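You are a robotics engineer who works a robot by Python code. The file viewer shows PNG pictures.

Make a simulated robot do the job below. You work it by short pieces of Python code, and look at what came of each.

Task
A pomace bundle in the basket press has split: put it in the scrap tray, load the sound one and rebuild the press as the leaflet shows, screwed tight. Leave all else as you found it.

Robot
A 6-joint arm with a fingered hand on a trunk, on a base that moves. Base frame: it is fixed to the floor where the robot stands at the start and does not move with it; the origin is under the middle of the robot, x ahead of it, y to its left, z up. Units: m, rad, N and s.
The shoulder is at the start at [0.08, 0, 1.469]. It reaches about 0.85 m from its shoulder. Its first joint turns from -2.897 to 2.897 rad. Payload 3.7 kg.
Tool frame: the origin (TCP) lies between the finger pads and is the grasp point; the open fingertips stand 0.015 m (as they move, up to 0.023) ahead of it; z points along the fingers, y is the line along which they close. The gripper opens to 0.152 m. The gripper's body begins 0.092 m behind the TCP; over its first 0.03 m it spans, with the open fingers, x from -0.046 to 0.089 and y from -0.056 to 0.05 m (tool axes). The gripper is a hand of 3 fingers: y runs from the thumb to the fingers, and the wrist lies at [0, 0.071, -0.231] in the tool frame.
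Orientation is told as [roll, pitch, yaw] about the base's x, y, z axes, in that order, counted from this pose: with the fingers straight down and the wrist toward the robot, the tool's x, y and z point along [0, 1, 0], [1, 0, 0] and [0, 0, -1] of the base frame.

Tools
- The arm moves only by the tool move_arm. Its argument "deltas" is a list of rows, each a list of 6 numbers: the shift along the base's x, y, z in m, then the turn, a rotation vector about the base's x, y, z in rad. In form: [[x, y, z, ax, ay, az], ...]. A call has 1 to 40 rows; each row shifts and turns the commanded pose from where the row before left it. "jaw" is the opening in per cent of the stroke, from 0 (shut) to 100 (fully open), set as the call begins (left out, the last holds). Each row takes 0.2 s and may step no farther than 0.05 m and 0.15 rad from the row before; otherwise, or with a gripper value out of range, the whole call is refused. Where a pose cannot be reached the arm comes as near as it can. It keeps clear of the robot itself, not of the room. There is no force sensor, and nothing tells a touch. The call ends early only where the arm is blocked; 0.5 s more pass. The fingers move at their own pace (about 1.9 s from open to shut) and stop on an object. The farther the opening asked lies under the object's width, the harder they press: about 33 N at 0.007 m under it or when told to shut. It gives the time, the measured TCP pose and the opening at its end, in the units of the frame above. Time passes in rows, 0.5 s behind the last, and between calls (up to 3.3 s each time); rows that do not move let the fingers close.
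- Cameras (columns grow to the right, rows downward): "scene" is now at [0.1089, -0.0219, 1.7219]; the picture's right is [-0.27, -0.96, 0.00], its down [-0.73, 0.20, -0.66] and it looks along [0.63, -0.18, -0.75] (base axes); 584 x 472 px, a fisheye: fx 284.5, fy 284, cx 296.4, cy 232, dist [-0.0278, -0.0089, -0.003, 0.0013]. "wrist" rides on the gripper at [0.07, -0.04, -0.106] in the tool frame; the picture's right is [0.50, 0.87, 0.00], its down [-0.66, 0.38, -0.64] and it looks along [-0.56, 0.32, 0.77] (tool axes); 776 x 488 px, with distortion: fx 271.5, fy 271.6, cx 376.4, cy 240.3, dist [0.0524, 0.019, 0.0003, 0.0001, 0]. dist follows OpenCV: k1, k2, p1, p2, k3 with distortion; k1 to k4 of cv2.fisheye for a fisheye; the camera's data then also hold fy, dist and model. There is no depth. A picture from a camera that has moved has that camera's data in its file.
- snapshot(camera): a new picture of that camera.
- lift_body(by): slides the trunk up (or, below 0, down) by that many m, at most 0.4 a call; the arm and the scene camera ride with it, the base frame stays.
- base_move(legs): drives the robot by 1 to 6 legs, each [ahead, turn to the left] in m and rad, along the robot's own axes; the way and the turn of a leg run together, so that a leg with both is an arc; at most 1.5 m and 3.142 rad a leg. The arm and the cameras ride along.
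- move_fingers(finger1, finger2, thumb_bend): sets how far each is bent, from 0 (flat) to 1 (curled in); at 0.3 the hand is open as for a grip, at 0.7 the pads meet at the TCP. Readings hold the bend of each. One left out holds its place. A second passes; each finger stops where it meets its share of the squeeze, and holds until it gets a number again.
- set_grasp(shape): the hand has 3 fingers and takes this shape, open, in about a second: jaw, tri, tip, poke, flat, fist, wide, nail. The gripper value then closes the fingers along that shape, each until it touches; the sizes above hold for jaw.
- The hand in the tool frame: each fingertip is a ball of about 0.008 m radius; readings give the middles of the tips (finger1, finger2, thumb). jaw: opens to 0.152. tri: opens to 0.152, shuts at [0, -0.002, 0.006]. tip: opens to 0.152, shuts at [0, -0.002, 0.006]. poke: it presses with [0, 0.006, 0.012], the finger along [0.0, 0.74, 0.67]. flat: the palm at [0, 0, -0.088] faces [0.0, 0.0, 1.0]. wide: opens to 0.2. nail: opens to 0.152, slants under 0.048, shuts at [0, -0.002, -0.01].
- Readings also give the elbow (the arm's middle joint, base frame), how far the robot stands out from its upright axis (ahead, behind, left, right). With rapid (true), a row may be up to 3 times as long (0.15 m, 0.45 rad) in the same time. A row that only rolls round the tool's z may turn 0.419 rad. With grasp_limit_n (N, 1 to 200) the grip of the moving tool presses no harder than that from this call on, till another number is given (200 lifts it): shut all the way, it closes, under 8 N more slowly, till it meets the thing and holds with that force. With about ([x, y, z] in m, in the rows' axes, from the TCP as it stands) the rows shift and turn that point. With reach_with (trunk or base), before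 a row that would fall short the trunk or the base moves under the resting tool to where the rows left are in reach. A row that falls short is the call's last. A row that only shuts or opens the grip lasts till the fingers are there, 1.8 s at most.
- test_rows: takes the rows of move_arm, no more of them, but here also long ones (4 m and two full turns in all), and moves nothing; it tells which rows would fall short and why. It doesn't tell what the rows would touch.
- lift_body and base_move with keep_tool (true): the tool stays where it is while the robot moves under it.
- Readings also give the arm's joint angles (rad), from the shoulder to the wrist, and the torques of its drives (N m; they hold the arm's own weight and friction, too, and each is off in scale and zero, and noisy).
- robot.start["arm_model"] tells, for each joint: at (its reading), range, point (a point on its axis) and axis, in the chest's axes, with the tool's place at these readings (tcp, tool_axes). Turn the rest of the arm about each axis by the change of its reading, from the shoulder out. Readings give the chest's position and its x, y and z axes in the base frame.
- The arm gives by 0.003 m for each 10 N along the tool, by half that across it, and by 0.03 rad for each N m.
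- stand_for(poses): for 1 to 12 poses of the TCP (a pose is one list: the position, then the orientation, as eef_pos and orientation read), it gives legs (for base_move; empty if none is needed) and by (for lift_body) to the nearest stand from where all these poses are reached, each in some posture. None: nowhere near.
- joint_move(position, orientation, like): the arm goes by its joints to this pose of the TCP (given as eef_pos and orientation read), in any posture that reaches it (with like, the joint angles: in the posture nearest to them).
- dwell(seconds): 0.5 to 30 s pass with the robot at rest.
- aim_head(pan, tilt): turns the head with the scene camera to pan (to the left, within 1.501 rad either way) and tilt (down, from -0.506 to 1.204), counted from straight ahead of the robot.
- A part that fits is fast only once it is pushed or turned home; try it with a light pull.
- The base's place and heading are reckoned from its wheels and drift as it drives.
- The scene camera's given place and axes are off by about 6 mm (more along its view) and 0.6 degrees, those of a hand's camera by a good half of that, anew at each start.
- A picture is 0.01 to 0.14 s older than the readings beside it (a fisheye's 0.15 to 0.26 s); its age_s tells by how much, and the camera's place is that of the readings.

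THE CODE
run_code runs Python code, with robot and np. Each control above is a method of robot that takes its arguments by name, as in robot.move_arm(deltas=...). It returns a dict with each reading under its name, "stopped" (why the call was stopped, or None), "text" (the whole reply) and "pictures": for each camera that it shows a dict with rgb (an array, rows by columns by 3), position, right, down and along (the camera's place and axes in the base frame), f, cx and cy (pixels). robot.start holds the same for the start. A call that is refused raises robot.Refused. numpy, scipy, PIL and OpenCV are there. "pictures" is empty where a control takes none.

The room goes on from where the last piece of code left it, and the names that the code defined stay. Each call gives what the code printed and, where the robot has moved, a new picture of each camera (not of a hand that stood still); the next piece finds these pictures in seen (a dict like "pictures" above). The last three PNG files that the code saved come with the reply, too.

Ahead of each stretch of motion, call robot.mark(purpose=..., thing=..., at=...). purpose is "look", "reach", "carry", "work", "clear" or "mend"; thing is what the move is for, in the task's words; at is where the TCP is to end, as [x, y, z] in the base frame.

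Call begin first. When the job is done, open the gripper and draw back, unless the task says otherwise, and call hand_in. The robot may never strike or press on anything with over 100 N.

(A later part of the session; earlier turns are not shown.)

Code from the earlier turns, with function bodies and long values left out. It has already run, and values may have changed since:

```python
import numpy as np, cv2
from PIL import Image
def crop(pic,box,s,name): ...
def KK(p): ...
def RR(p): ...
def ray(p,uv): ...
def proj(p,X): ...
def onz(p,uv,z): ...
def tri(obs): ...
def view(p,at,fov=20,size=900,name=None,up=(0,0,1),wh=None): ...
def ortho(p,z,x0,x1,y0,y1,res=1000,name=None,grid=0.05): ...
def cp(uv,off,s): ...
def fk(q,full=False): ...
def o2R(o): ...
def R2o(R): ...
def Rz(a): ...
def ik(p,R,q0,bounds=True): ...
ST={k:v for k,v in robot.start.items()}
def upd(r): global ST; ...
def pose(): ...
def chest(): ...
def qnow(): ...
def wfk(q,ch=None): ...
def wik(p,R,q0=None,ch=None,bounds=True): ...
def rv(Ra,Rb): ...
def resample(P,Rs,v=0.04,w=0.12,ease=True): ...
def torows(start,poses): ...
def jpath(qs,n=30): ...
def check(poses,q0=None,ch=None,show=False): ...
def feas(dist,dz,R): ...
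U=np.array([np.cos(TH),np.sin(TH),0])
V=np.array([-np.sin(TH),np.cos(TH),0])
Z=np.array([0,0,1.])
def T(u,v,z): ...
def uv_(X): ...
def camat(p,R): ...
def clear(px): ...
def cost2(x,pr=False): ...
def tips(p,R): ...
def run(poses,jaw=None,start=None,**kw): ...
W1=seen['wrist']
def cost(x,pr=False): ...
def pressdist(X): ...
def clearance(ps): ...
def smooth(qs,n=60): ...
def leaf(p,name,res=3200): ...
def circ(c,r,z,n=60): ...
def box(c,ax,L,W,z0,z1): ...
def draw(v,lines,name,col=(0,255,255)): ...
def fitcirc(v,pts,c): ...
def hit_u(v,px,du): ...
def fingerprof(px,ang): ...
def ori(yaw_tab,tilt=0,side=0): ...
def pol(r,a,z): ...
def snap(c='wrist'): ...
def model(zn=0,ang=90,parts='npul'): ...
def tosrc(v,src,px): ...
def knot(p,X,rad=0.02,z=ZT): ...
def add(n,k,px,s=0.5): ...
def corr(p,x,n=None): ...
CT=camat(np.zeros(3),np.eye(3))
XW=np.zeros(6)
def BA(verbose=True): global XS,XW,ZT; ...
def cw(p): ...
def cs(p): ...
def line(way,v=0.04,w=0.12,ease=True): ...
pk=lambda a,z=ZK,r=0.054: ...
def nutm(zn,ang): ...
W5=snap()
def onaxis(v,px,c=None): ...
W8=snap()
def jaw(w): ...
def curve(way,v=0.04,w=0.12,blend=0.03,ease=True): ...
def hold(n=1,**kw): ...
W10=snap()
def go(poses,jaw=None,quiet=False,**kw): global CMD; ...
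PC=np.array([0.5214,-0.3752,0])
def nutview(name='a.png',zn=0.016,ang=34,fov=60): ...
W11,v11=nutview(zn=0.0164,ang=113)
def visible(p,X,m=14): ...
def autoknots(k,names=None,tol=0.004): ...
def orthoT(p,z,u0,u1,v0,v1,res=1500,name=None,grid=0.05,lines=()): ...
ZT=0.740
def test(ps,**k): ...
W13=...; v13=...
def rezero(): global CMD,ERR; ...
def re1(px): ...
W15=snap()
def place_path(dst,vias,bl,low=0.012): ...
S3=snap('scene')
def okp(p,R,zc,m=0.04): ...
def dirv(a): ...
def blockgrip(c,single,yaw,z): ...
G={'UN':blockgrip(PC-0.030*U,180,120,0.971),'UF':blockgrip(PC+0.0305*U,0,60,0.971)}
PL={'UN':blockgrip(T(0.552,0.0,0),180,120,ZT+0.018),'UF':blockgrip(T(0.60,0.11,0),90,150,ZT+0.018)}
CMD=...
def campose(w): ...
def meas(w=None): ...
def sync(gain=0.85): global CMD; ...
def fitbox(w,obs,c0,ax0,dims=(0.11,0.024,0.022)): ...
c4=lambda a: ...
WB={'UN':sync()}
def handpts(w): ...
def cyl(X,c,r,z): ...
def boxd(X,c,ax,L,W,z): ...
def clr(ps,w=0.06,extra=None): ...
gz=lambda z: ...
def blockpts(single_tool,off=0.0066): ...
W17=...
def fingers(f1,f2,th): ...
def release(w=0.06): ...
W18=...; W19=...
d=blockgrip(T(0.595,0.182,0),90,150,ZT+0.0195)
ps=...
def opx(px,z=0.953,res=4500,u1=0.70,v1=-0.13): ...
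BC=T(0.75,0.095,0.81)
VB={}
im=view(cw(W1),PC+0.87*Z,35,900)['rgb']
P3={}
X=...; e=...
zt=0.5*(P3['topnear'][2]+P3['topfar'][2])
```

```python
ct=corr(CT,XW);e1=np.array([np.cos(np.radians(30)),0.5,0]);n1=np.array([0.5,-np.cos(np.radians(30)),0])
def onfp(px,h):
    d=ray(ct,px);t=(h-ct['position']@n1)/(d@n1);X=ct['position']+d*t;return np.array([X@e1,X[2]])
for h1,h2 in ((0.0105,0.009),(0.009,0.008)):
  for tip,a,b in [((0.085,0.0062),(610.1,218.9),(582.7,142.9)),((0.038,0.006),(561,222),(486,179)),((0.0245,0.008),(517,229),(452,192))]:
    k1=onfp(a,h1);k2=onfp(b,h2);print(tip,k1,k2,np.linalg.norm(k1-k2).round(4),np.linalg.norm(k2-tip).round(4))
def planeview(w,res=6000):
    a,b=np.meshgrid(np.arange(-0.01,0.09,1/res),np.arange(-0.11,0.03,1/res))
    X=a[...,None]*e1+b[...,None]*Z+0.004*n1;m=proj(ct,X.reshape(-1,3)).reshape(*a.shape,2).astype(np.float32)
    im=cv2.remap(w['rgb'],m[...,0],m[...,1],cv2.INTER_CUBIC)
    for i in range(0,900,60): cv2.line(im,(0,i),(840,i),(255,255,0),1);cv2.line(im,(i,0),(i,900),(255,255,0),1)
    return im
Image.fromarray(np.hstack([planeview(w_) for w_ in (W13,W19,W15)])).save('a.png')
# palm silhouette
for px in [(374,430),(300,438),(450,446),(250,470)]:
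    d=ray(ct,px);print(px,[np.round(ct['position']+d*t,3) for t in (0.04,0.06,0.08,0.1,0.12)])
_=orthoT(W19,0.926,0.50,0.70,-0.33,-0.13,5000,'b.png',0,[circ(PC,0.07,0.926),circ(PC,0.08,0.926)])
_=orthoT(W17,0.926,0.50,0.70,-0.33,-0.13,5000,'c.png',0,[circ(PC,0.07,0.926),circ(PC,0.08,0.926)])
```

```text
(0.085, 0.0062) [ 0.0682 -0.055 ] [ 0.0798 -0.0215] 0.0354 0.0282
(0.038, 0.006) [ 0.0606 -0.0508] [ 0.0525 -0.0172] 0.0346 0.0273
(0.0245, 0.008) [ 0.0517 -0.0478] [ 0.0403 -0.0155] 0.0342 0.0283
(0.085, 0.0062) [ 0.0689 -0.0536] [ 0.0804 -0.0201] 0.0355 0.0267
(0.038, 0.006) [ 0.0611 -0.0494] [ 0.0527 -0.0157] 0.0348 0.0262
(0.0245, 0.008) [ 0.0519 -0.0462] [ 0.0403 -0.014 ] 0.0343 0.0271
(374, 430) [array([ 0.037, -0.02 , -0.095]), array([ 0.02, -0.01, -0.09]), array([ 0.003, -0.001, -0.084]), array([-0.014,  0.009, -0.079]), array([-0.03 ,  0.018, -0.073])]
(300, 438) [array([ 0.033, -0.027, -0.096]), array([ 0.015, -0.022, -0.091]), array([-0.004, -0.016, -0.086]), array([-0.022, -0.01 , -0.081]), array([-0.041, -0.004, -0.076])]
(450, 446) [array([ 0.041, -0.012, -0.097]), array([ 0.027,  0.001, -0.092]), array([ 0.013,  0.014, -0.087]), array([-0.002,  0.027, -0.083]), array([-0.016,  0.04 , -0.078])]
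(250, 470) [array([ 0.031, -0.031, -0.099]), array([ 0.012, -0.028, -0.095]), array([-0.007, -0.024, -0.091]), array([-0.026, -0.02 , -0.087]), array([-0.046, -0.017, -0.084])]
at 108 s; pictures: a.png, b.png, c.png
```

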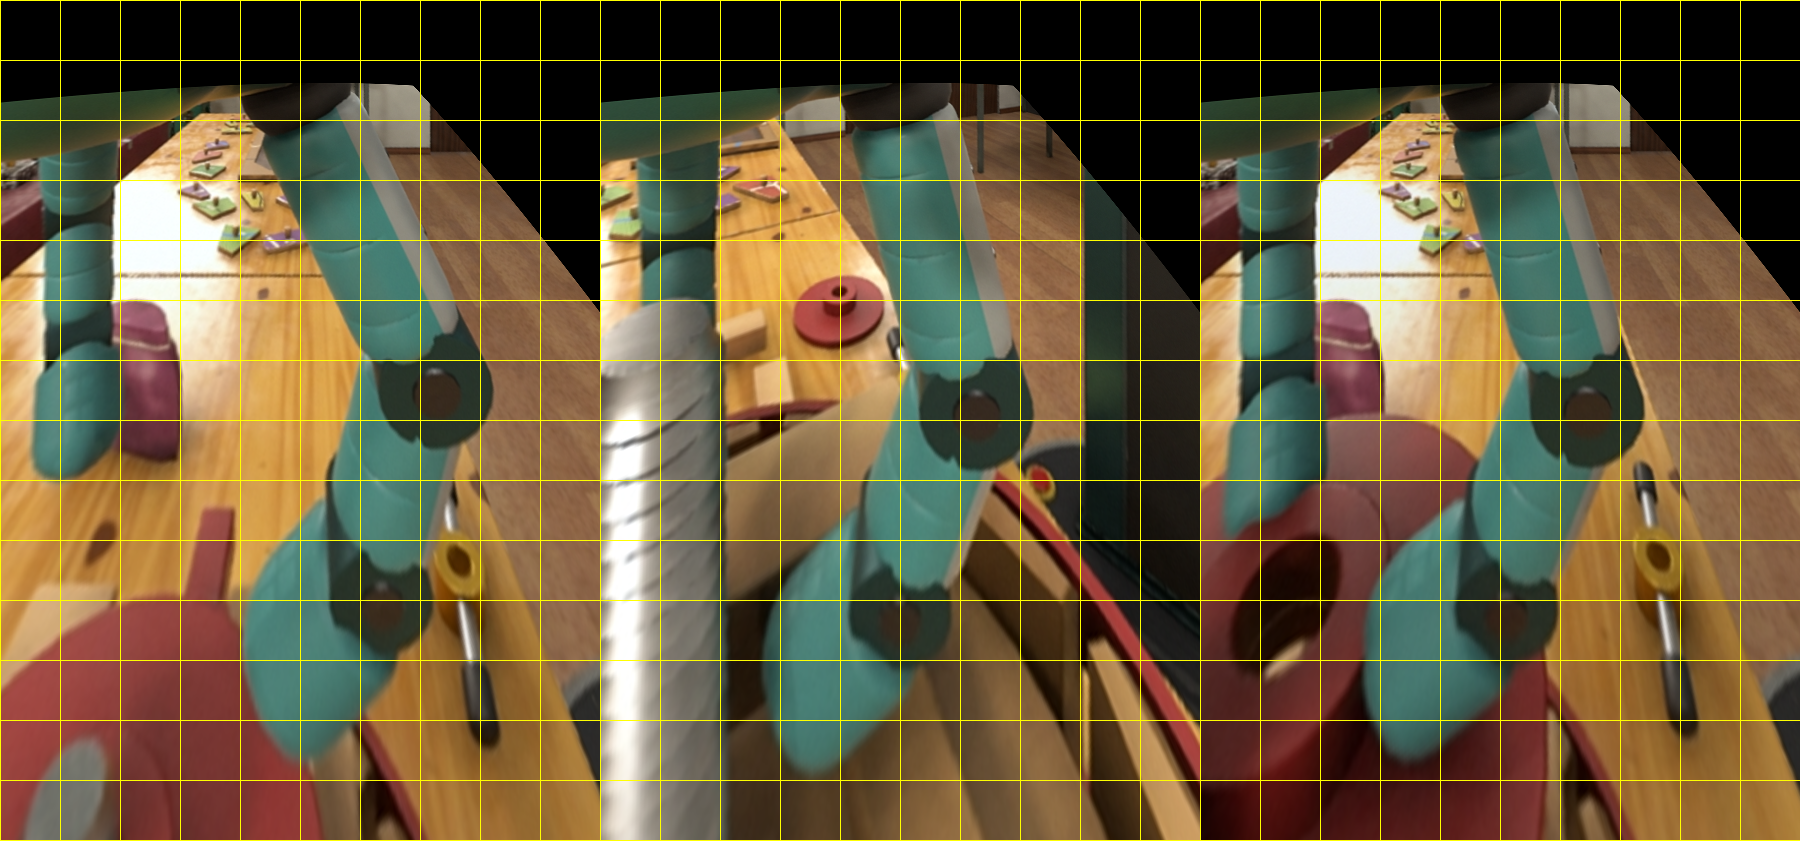

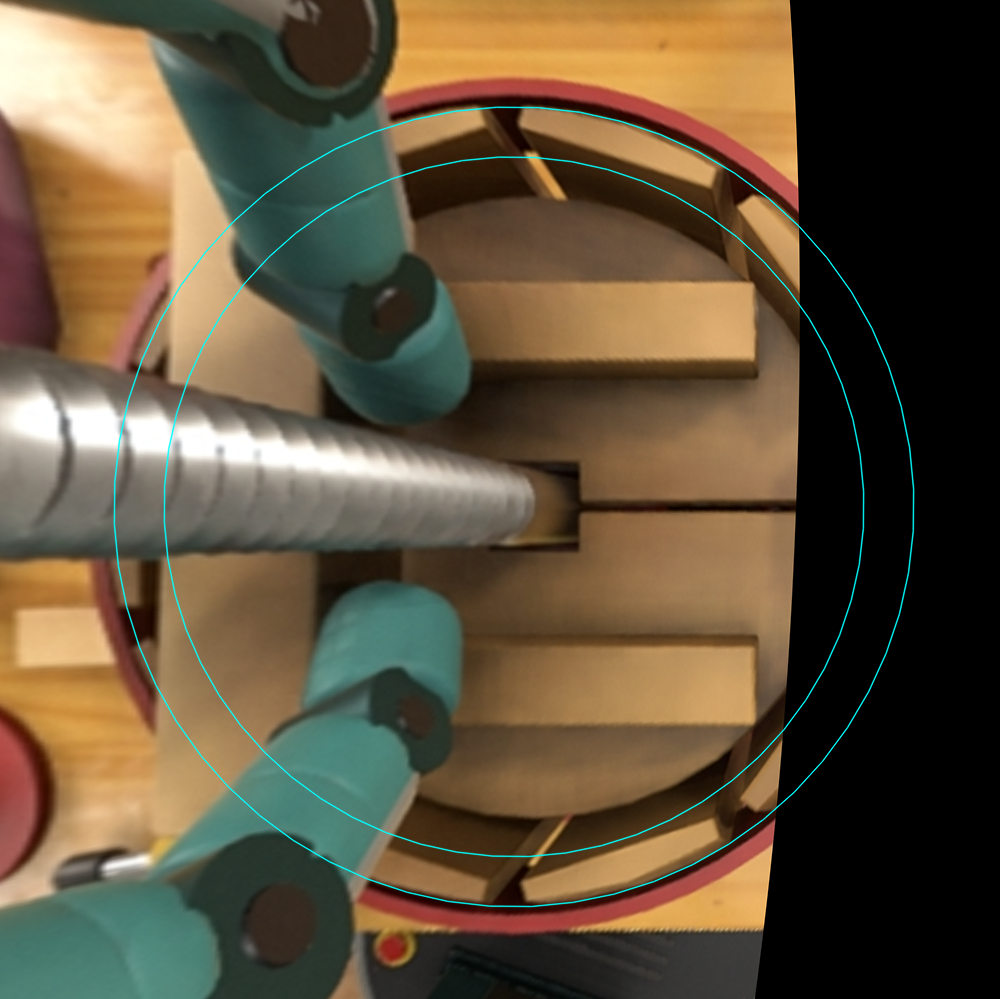

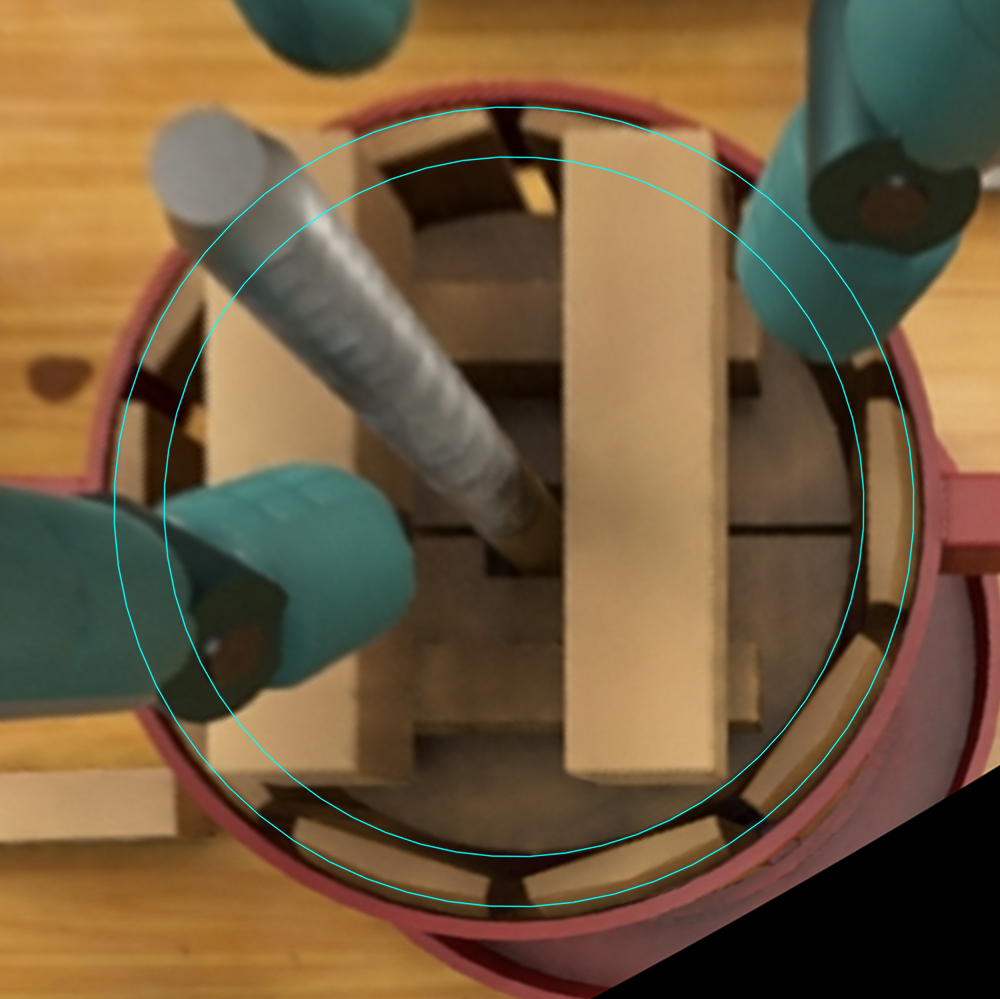

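```python
FR=[0.008,0.0245,0.038,0.06,0.085,0.11]
FK1=np.array([[0.043,-0.046],[0.052,-0.047],[0.061,-0.050],[0.066,-0.053],[0.0685,-0.054],[0.078,-0.062]])
FK2=np.array([[0.025,-0.014],[0.040,-0.015],[0.0526,-0.0165],[0.067,-0.020],[0.080,-0.021],[0.098,-0.034]])
FA=np.radians([30,150,270])
def fingerpts(r,i):
    k1=[np.interp(r,FR,FK1[:,j]) for j in (0,1)];k2=[np.interp(r,FR,FK2[:,j]) for j in (0,1)]
    c=np.array([(r,0.007,0.0085),(k2[0]-0.001,k2[1],0.0098),(k1[0],k1[1],0.0105),(0.038,-0.098,0.0115)])
    t=np.linspace(0,3,19);x=np.stack([np.interp(t,[0,1,2,3],c[:,j]) for j in range(3)],1)
    return np.c_[x[:,0]*np.cos(FA[i]),x[:,0]*np.sin(FA[i]),x[:,1],x[:,2]]
BODYS=np.array([[0,0,-0.138,0.05],[0.072,-0.042,-0.115,0.02],[0.05,-0.03,-0.13,0.015],[0,0.02,-0.17,0.048],[0,0.071,-0.231,0.055]]+[[0.034*np.cos(a),0.034*np.sin(a),z,0.016] for a in np.arange(16)*np.pi/8 for z in (-0.108,-0.125)])
def handpts(w):
    rr=[w/2+0.008]*3 if np.ndim(w)==0 else w
    return np.vstack([fingerpts(r,i) for i,r in enumerate(rr)]+[BODYS])
def bend(r): return float(np.interp(r,[0.008,0.0237,0.0276,0.0385,0.0465,0.084],[0.7,0.62,0.6,0.54,0.5,0.3]))
TOP=0.927
g=(PC-0.0303*U+0.930*Z,ori(120));G['BN']=g
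ps=curve([CMD,(CMD[0]+0.17*Z-0.02*U,CMD[1]),(T(0.55,-0.03,1.04),ori(132)),(gz(1.05),ori(120)),(gz(0.975),ori(120))],0.04,0.12,[0.06,0.08,0.03])
clr(ps);clr([g],[0.028,0.036,0.036])
if test(ps):
    robot.mark(purpose='reach',thing='near half board',at=list(map(float,g[0])))
    r=go(ps[:4]);
```

```text
spindle [99 99 99 99 99 99 99 99 99 99 99 99 67 35 17 19 19 19]
   stack [99 99 99 99 99 99 99 99 99 99 99 99 99 99 99 90 52 32]
  basket [99 99 99 99 99 99 99 99 99 99 99 99 99 99 99 90 52 32]
  bundle [36 39 49 63 79 95 99 99 99 99 99 99 99 99 99 99 99 99]
 spindle [6]
   stack [-9]
  basket [-9]
  bundle [99]
18 rows; every row is in reach | q end [ 0.02  0.36  0.    1.77 -0.42 -1.56 -2.58] ikerr 0.0000 margin 0.098
t 109.1 uv [0.5791 0.1752 0.8937] err mm [ 1.   2.2 -0.4] mrad [-0.  1.  3.] w 0.0599 q [-0.948, 0.401, 0.0, 1.384, -0.621, -1.468, -2.051] chest 1.403 tq [-0.6, 12.15, 0.54, 3.65, -0.71, 0.21, -0.02]
at 109 s; pictures: scene, wrist
```

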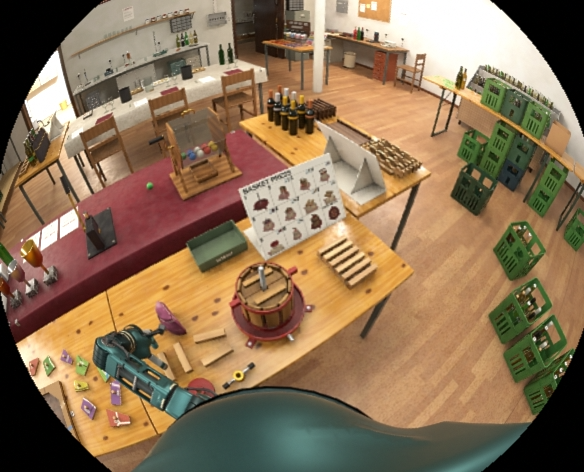

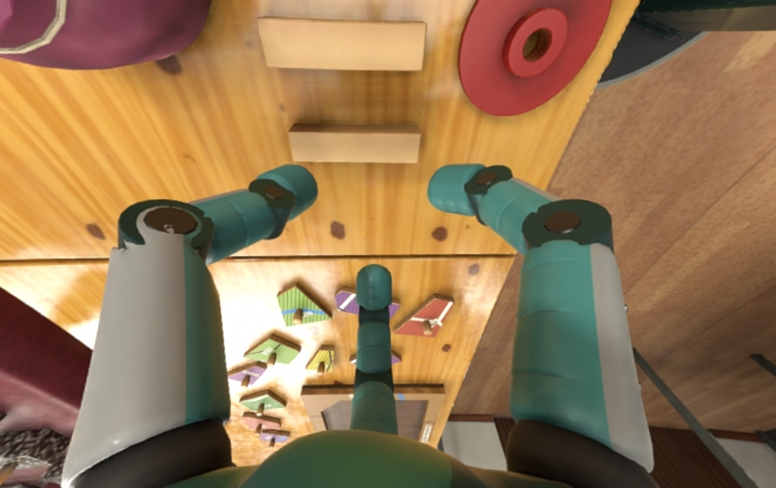

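```python
W20=sync()
r=go(ps[4:],jaw=jaw(0.05));w=sync();W21=w;print(ST['fingertips'])
BL=box(PC-0.0355*U,V,0.097,0.016,0.913,0.927)[1:2]+box(PC+0.0368*U,V,0.097,0.016,0.913,0.927)[1:2]
_=orthoT(w,0.927,0.50,0.70,-0.33,-0.13,4500,'a.png',0,BL+[circ(PC,0.071,0.927)])
```

```text
t 112.4 uv [ 0.5683 -0.2346  0.9735] err mm [-0.6 -1.8 -1.5] mrad [ 2. -7.  1.] w 0.0484 q [0.024, 0.358, 0.0, 1.772, -0.41, -1.55, -2.578] chest 1.403 tq [-0.09, 11.56, 0.56, 3.4, -0.46, 0.41, -0.04]
[[0.0286, 0.0173, 0.0061], [-0.0285, 0.017, 0.0062], [0.0001, -0.0325, 0.0063]]
at 112 s; pictures: scene, wrist, a.png
```

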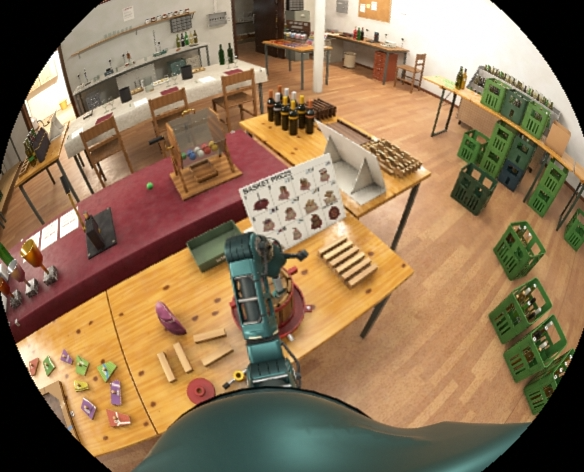

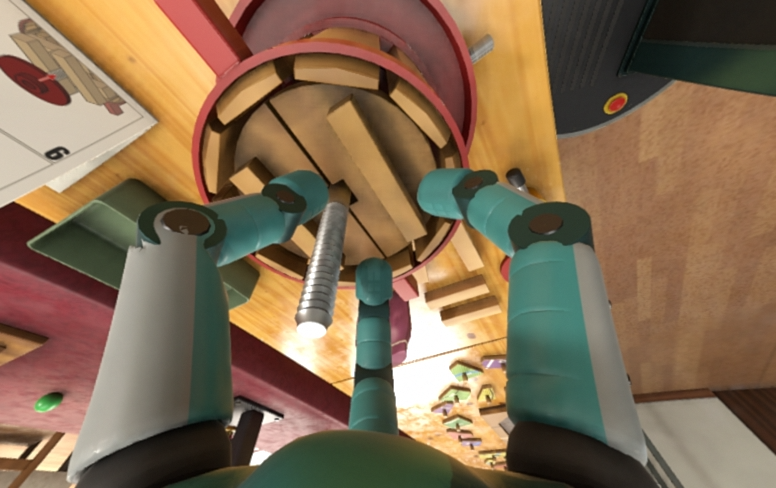

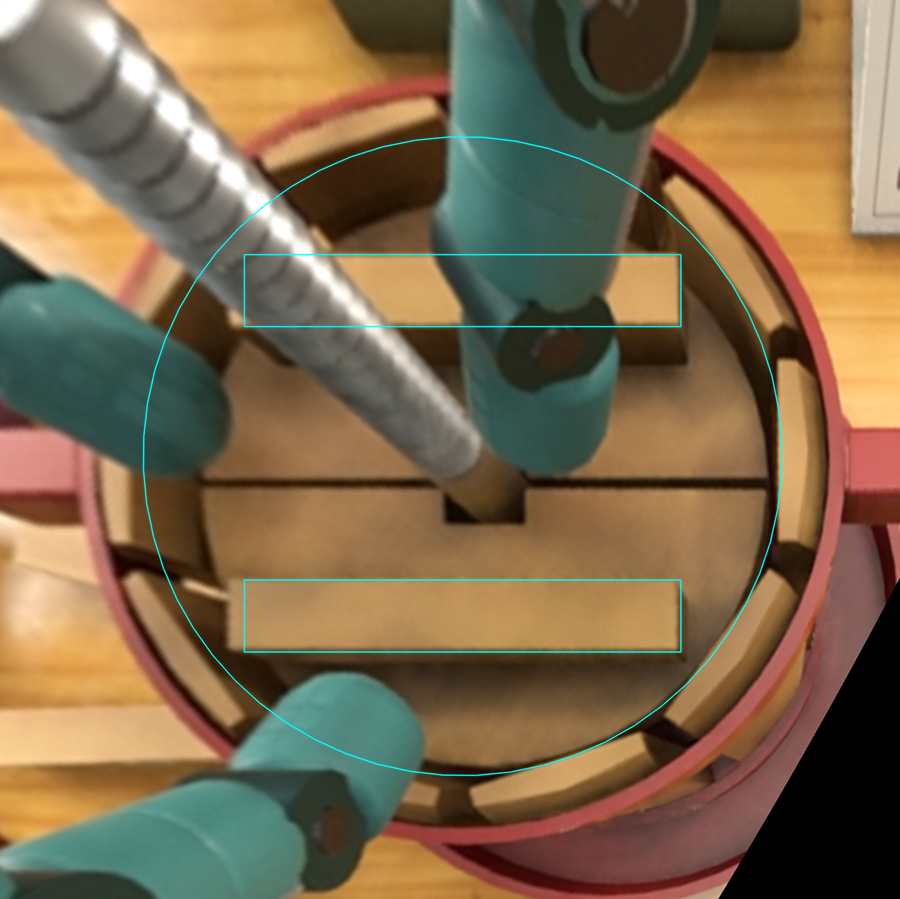

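```python
g=(PC-0.030*U+0.9305*Z,ori(120));G['BN']=g
r=go(line([CMD,g],0.016));w=sync();print(CMD[0])
r=fingers(0.66,0.647,0.647);w=sync();W22=w;print(uv_(CMD[0]-PC))
_=orthoT(w,0.927,0.50,0.70,-0.33,-0.13,4500,'a.png',0,BL)
```

```text
t 113.6 uv [ 0.5694 -0.2312  0.9299] err mm [ 1.   1.3 -0.6] mrad [ 3.  6. -0.] w 0.0484 q [0.01, 0.316, 0.0, 1.66, -0.429, -1.421, -2.512] chest 1.403 tq [-0.72, 11.45, 0.63, 3.34, -0.61, 0.5, 0.05]
[ 0.4924 -0.3668  0.93  ]
t 114.8 tips r [0.0186 0.0215 0.0204] z [0.0063 0.0069 0.0052] bend [0.64, 0.63, 0.64] w 0.0184
[-0.0304  0.001   0.9302]
at 115 s; pictures: scene, wrist, a.png
```

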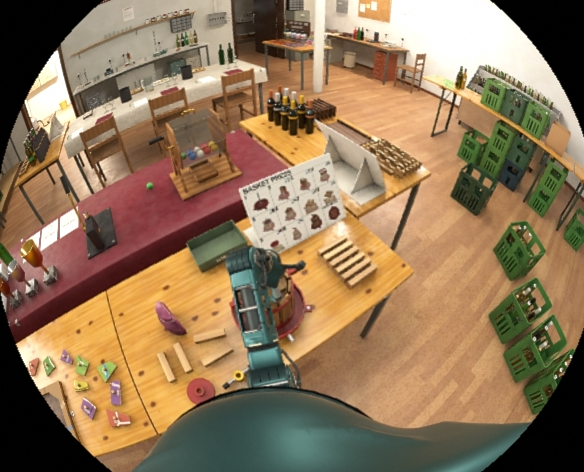

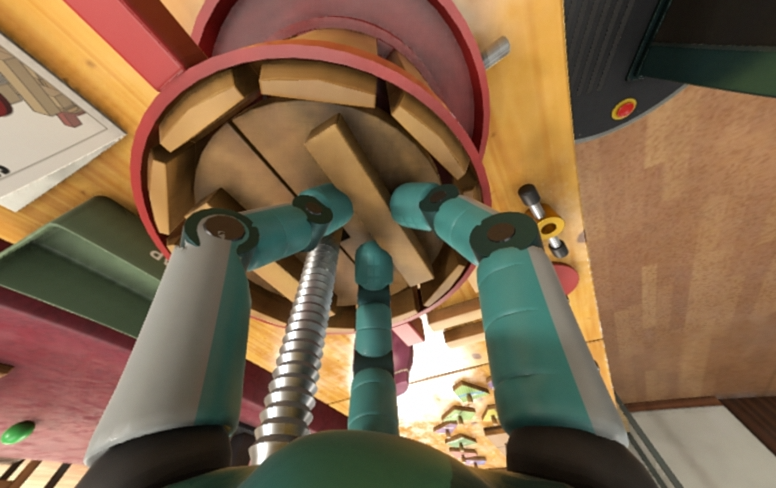

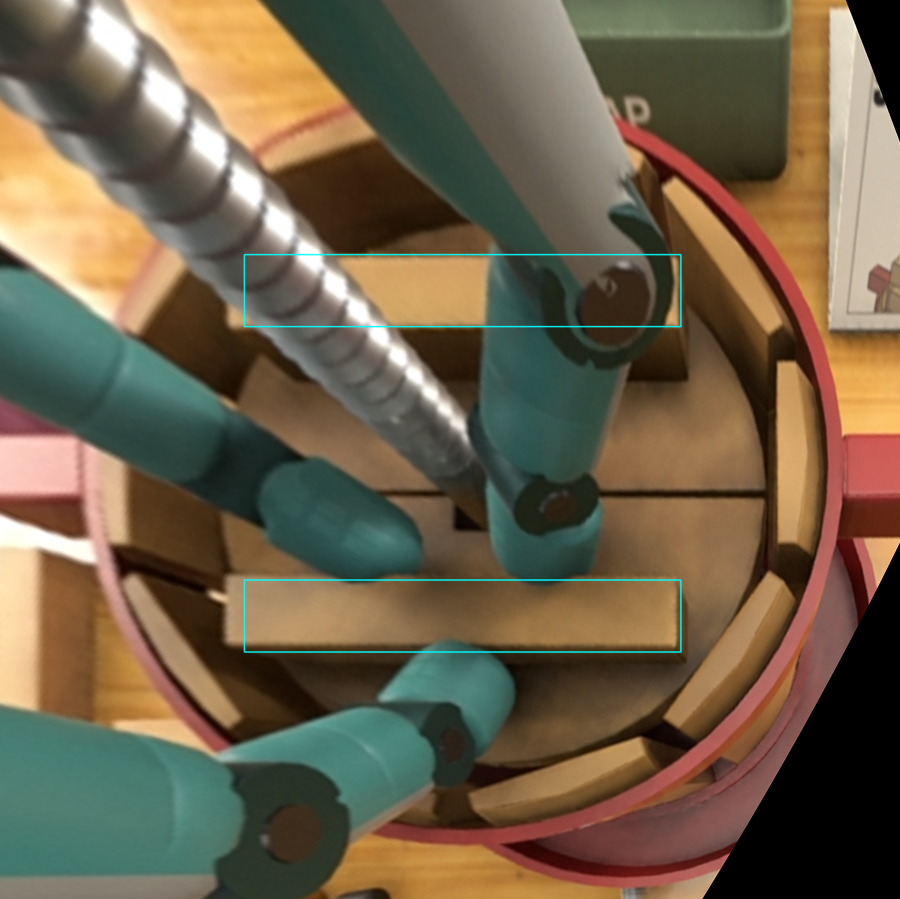

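```python
robot.mark(purpose='carry',thing='near half board to the table',at=list(map(float,T(0.475,0.25,0.768))))
p0=CMD[0]-0.001*U
r=go([(p0+dz*Z,g[1]) for dz in (0.005,0.015,0.028,0.04)]+[(p0+0.05*Z-0.008*U,g[1]),(p0+0.055*Z-0.022*U,g[1])]);w=sync();W23=w;print(ST['fingertips'])
Image.fromarray(np.hstack([cv2.resize(x['rgb'][30:380,170:530],None,fx=2.5,fy=2.5,interpolation=cv2.INTER_CUBIC) for x in (W22,W23)])).save('a.png')
```

```text
t 116.5 uv [ 0.5451 -0.2326  0.9865] err mm [-0.4 -0.8  1.3] mrad [ 5. -4. -1.] w 0.018 q [0.04, 0.318, 0.0, 1.888, -0.401, -1.618, -2.621] chest 1.403 tq [-0.21, 11.97, 0.62, 3.38, -0.52, 0.49, -0.02]
[[0.0163, 0.009, 0.0063], [-0.017, 0.0105, 0.0066], [0.0001, -0.0192, 0.0067]]
at 116 s; pictures: scene, wrist, a.png
```

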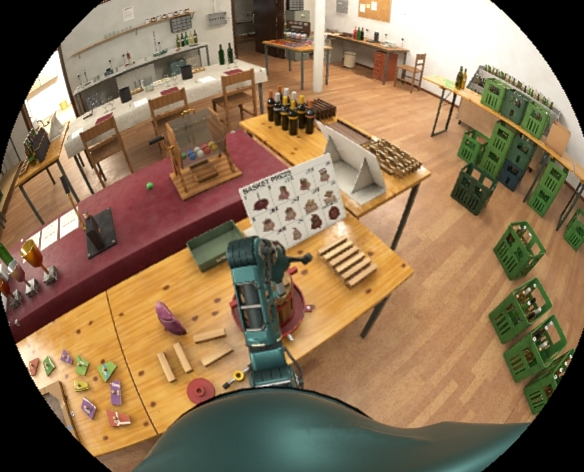

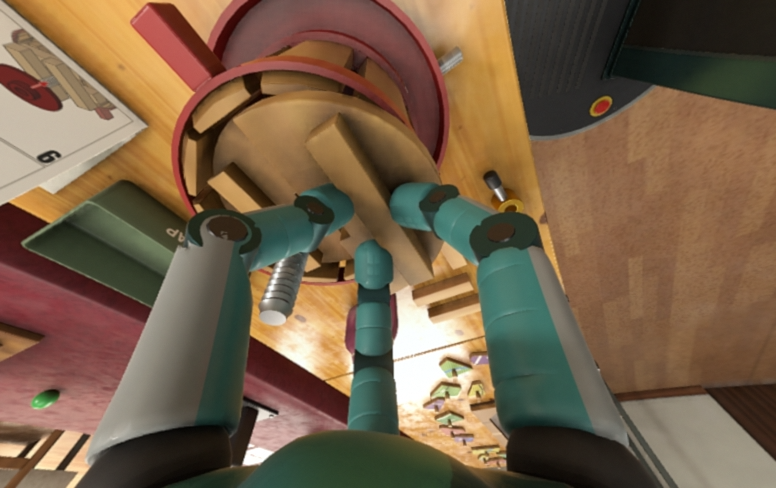

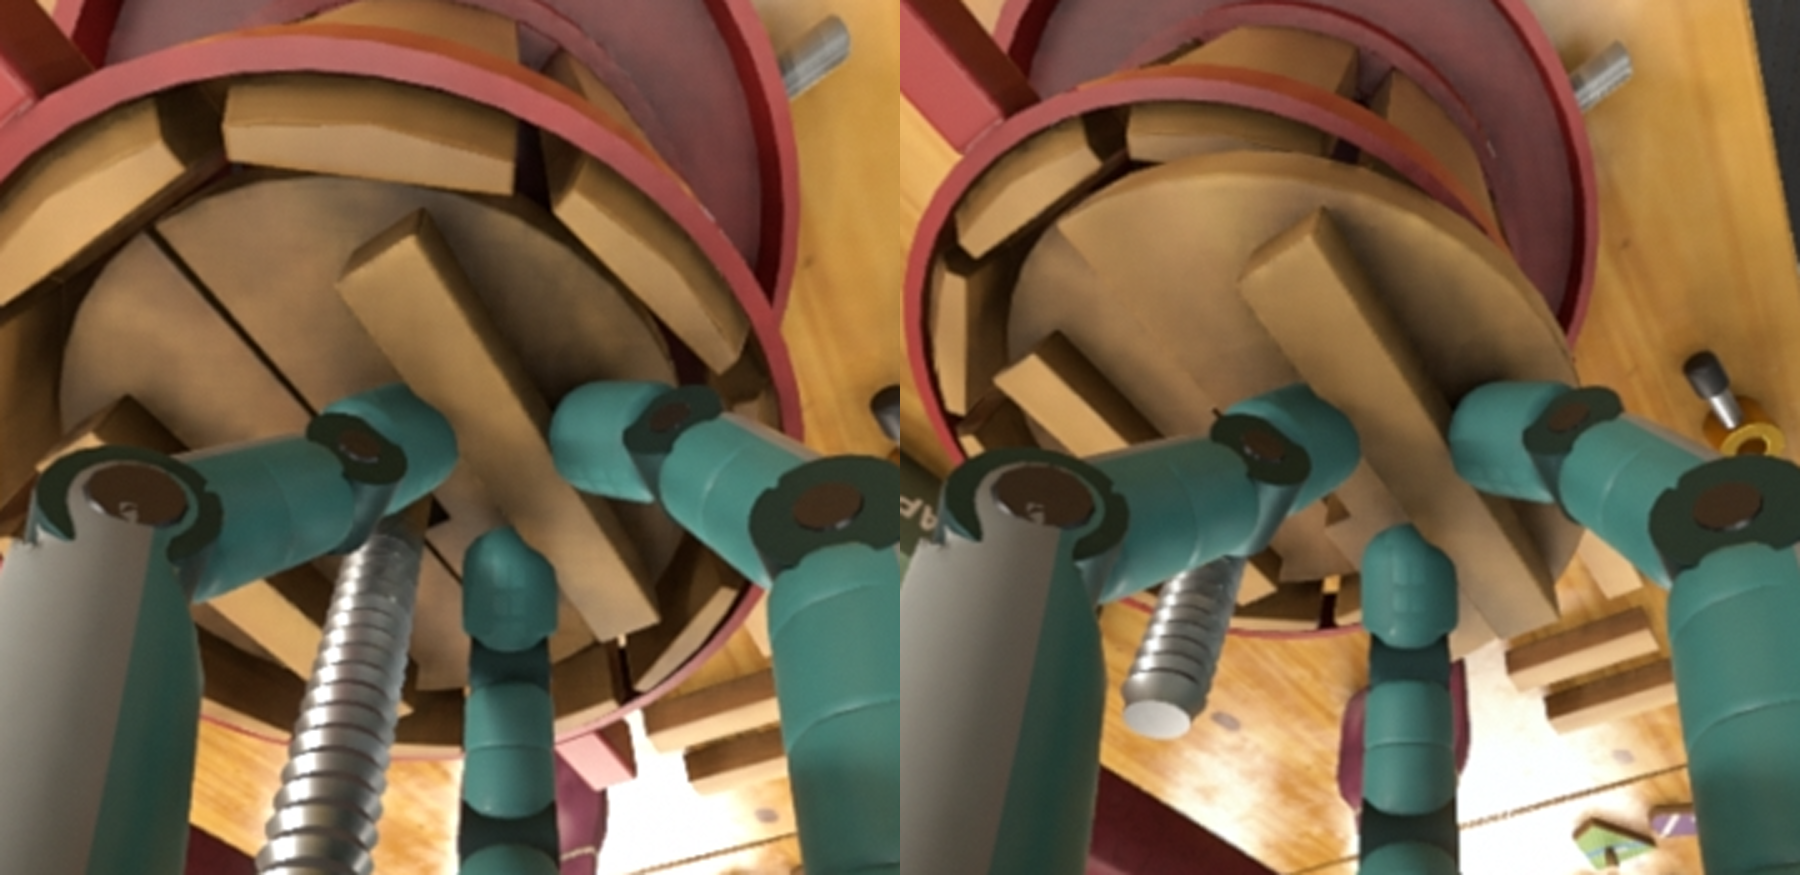

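```python
bc=CMD[0]+0.0304*U-0.001*V;ztop=CMD[0][2]-0.0168
def hitcyl(w,px,c,R):
    d=ray(w,px);o=(w['position']-c)[:2];a=d[:2]@d[:2];b=o@d[:2];t=(-b-np.sqrt(b*b-a*(o@o-R*R)))/a;return w['position']+t*d
cc=lambda a:cp(a,(170,30),2.5)
for tp,bt in (((390,177),(395,151)),((300,180),(300,160)),((480,192),(490,168))):
    X=onz(W23,cc(tp),ztop);R_=np.linalg.norm((X-bc)[:2]);print(R_,ztop-hitcyl(W23,cc(bt),bc,R_)[2])
def boardpts(single_tool=30,off=0.0304):
    e=np.array([np.cos(np.radians(single_tool)),np.sin(np.radians(single_tool)),0]);n=np.cross(Z,e)
    return np.array([[*(-e*off+0.061*(np.cos(a)*e+np.sin(a)*n)+Z*0.023),0.006] for a in np.linspace(-1.47,1.47,16)]+[[*(-e*(off-0.007)+t*n+Z*0.023),0.006] for t in np.linspace(-0.06,0.06,21) if abs(t)>0.015])
d=(T(0.475,0.25,ZT+0.030),ori(180));PL['BN']=d
ps=curve([CMD,(T(0.52,-0.10,0.99),ori(130)),(T(0.485,0.15,0.95),ori(165)),(d[0]+0.08*Z,d[1]),(d[0]+0.012*Z,d[1])],0.035,0.11,[0.06,0.06,0.04])
clr(ps,0.022,boardpts());test(ps)
```

```text
0.067419839010777 0.017118787788321543
0.06660951320460018 0.01516014532630161
0.06866346412840728 0.017482959193883763
 spindle [20 23 35 64 97 99 99 99 99 99 99 99 99 99 99 99 99 99]
   stack [31 32 32 32 47 75 99 99 99 99 99 99 99 99 99 99 99 99]
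  basket [31 32 32 32 36 47 67 98 99 99 99 99 99 99 99 99 99 99]
  bundle [99 99 99 99 99 99 99 99 99 99 99 99 99 99 99 99 99 99]
18 rows; every row is in reach | q end [-1.21  0.24  0.    1.21 -0.6  -1.04 -2.07] ikerr 0.0000 margin 0.260
at 116 s; pictures: scene, wrist
```

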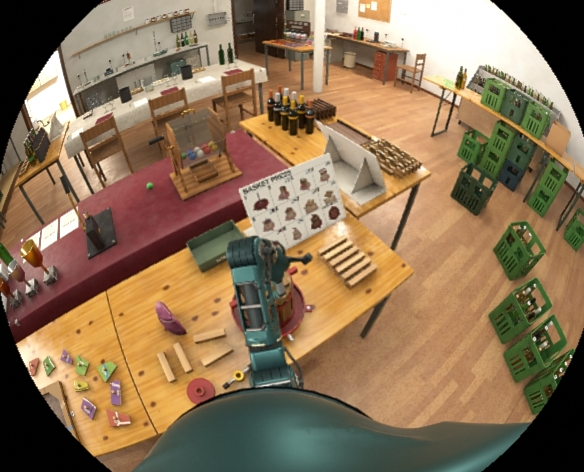

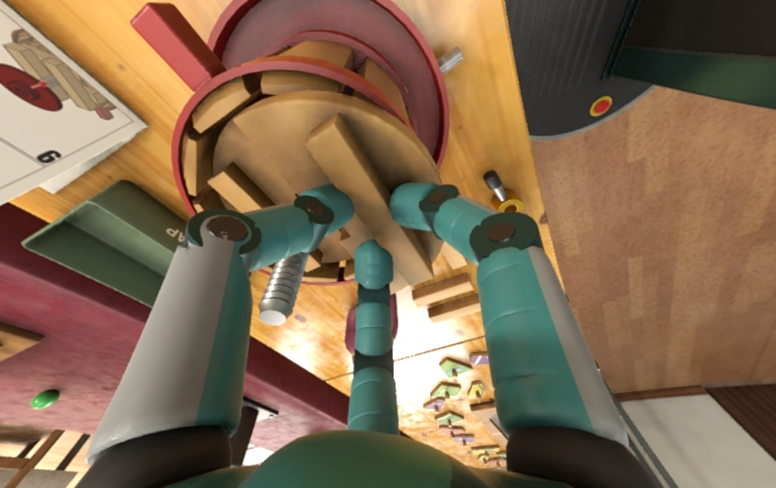

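```python
d=(T(0.475,0.25,ZT+0.0335),ori(180));PL['BN']=d
ps=curve([CMD,(T(0.52,-0.10,0.99),ori(130)),(T(0.485,0.15,0.95),ori(165)),(d[0]+0.08*Z,d[1]),(d[0]+0.012*Z,d[1])],0.035,0.11,[0.06,0.06,0.04])+[(d[0]+0.004*Z,d[1]),d]
r=go(ps);WB['BN0']=sync()
robot.mark(purpose='clear',thing='near half board',at=list(map(float,CMD[0]+0.1*Z)))
release(0.05);WB['BN']=sync()
S4=snap('scene');im=view(cs(S4),PC+0.90*Z,16,900)['rgb'];Image.fromarray((255*(im/255.)**0.7).astype(np.uint8)).save('a.png')
```

```text
t 120.9 uv [0.4763 0.2507 0.7771] err mm [1.4 0.4 3.6] mrad [-1.  0.  4.] w 0.0174 q [-1.216, 0.251, 0.0, 1.164, -0.618, -1.012, -2.049] chest 1.403 tq [-0.64, 8.34, 0.47, 3.02, -0.68, 0.05, -0.03]
t 122.3 open 0.0501 [0.0335 0.0337 0.0346] 1
at 122 s; pictures: scene, wrist, a.png
```

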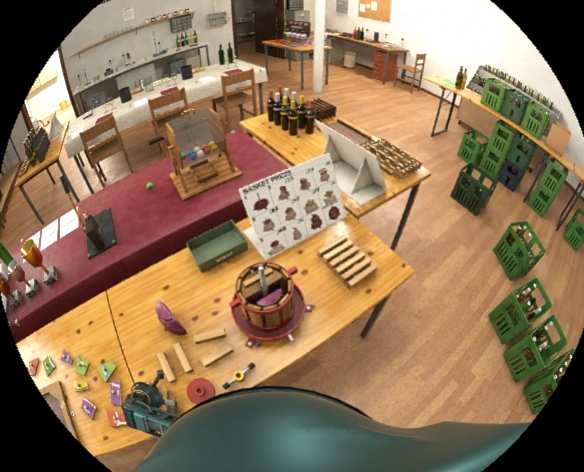

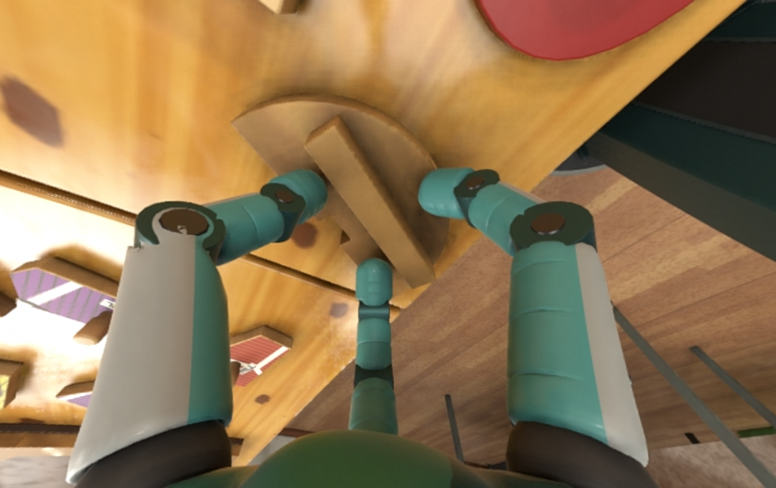

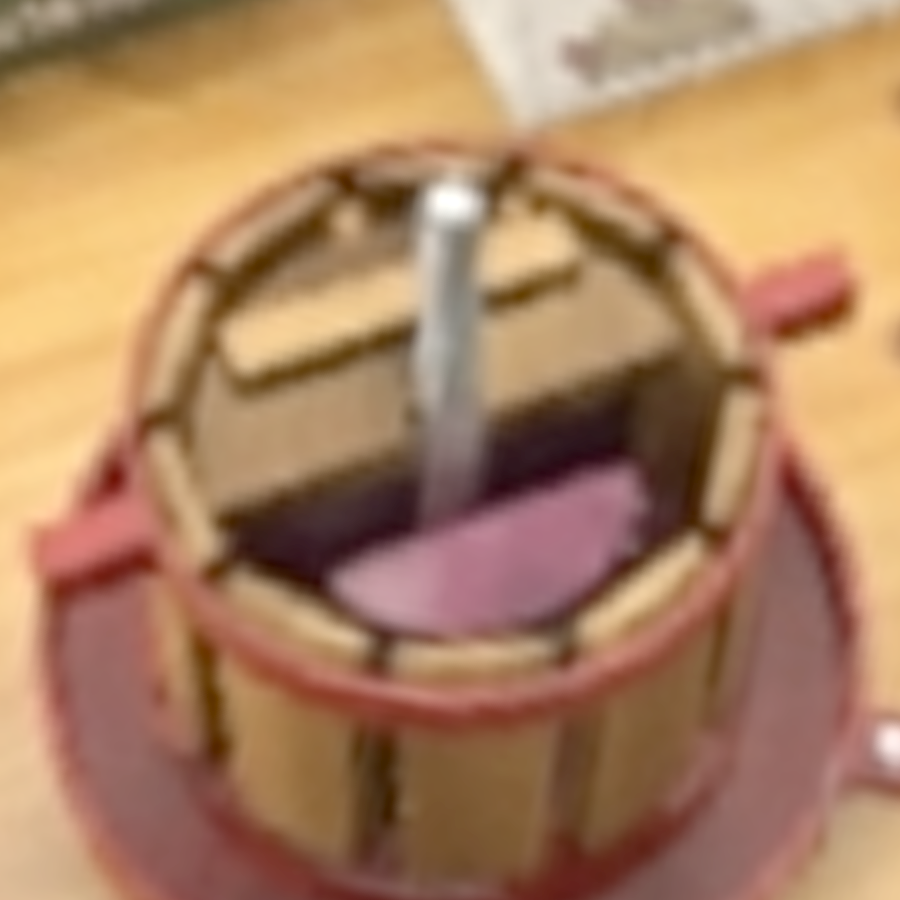

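```python
print(WB['BN0']['position']-WB['BN']['position'])
g=(PC+0.0315*U+0.9305*Z,ori(60));G['BF']=g
ps=curve([CMD,(CMD[0]+0.15*Z,ori(175)),(T(0.53,0.02,1.04),ori(140)),(PC-0.005*U+1.055*Z,ori(100))],0.04,0.13,[0.06,0.1])
clr(ps,0.05)
if test(ps):
    robot.mark(purpose='reach',thing='far half board',at=list(map(float,g[0])))
    r=go(ps);w=sync();W24=w
    im=view(w,PC+0.89*Z-0.015*U,38,1000,up=U)['rgb'];Image.fromarray((255*(im/255.)**0.65).astype(np.uint8)).save('a.png')
```

```text
[ 0.0005 -0.0002  0.0025]
 spindle [99 99 99 99 99 99 99 99 99 99 99 99 99 87 55 26 23 30]
   stack [99 99 99 99 99 99 99 99 99 99 99 99 99 99 99 99 99 99]
  basket [99 99 99 99 99 99 99 99 99 99 99 99 99 99 99 99 99 99]
  bundle [99 99 99 99 99 99 99 99 99 99 99 99 99 99 99 99 99 99]
18 rows; every row is in reach | q end [-0.04  0.58  0.    1.71 -0.64 -1.86 -2.38] ikerr 0.0000 margin 0.056
t 126.4 uv [ 0.5948 -0.2326  1.0547] err mm [ 1.  -0.2 -0.3] mrad [ 1. -0. -2.] w 0.0495 q [-0.042, 0.583, 0.0, 1.71, -0.637, -1.859, -2.375] chest 1.403 tq [-0.73, 13.34, 0.48, 3.18, -0.67, 0.53, 0.0]
at 126 s; pictures: scene, wrist, a.png
```

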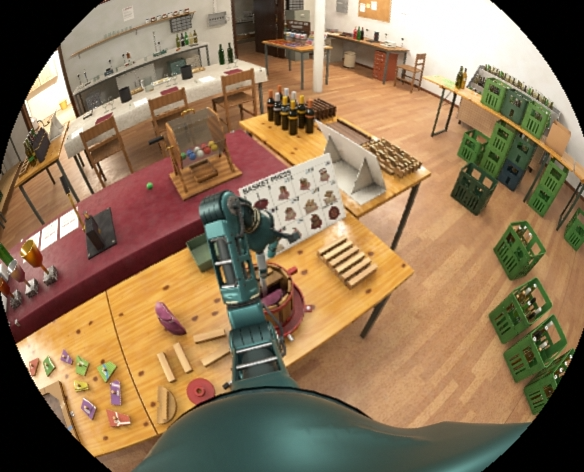

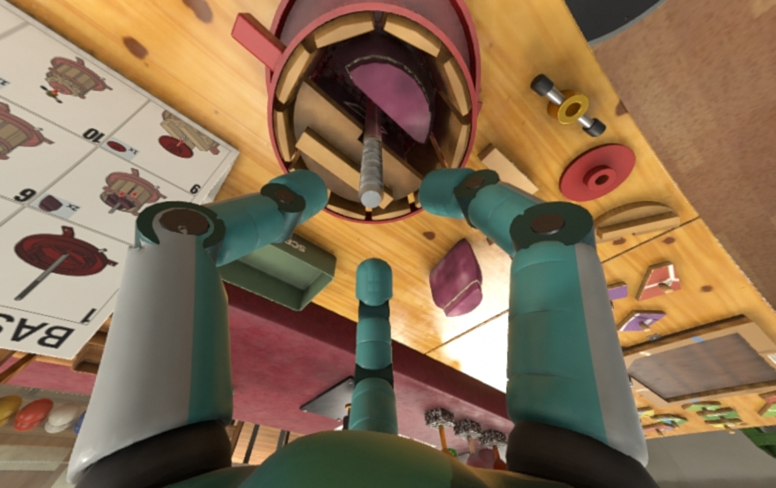

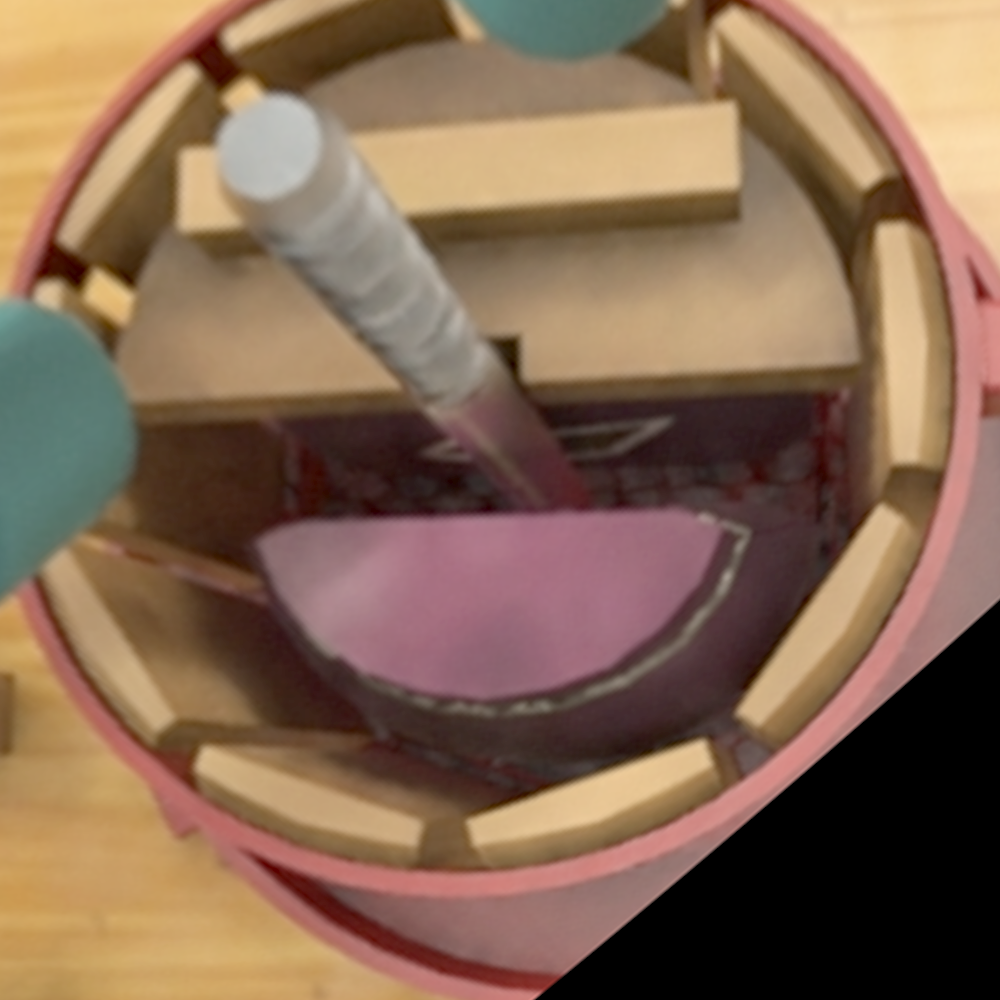

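```python
Image.fromarray(np.hstack([(255*(orthoT(x,0.897,0.51,0.69,-0.32,-0.14,4500,None,0.02)/255.)**0.7).astype(np.uint8) for x in (W24,cs(S4))])).save('a.png')
ch=chest()
for nm,(p_,y) in {'A':(T(0.585,0.27,0.776),150),'A2':(T(0.585,0.27,0.776),180),'B':(T(0.47,-0.42,0.776),60),'B2':(T(0.47,-0.42,0.776),90),'C':(T(0.48,-0.44,0.776),100),'far':(g[0],60),'far+':(g[0]+0.045*Z,60)}.items(): print(nm,[okp(p_,ori(y),z,0.02) for z in (1.403,1.39,1.375,1.36,1.34)])
```

```text
A ['-- ', '-- ', '-- ', 'ok ', 'ok ']
A2 ['-- ', 'ok ', 'ok ', 'ok ', 'ok ']
B ['-- ', '-- ', 'ok ', 'ok ', 'ok ']
B2 ['ok ', 'ok ', 'ok ', 'ok ', 'ok ']
C ['ok ', 'ok ', 'ok ', 'ok ', 'ok ']
far ['ok ', 'ok ', 'ok ', 'ok ', 'ok ']
far+ ['ok ', 'ok ', 'ok ', '-- ', '-- ']
at 126 s; pictures: a.png
```

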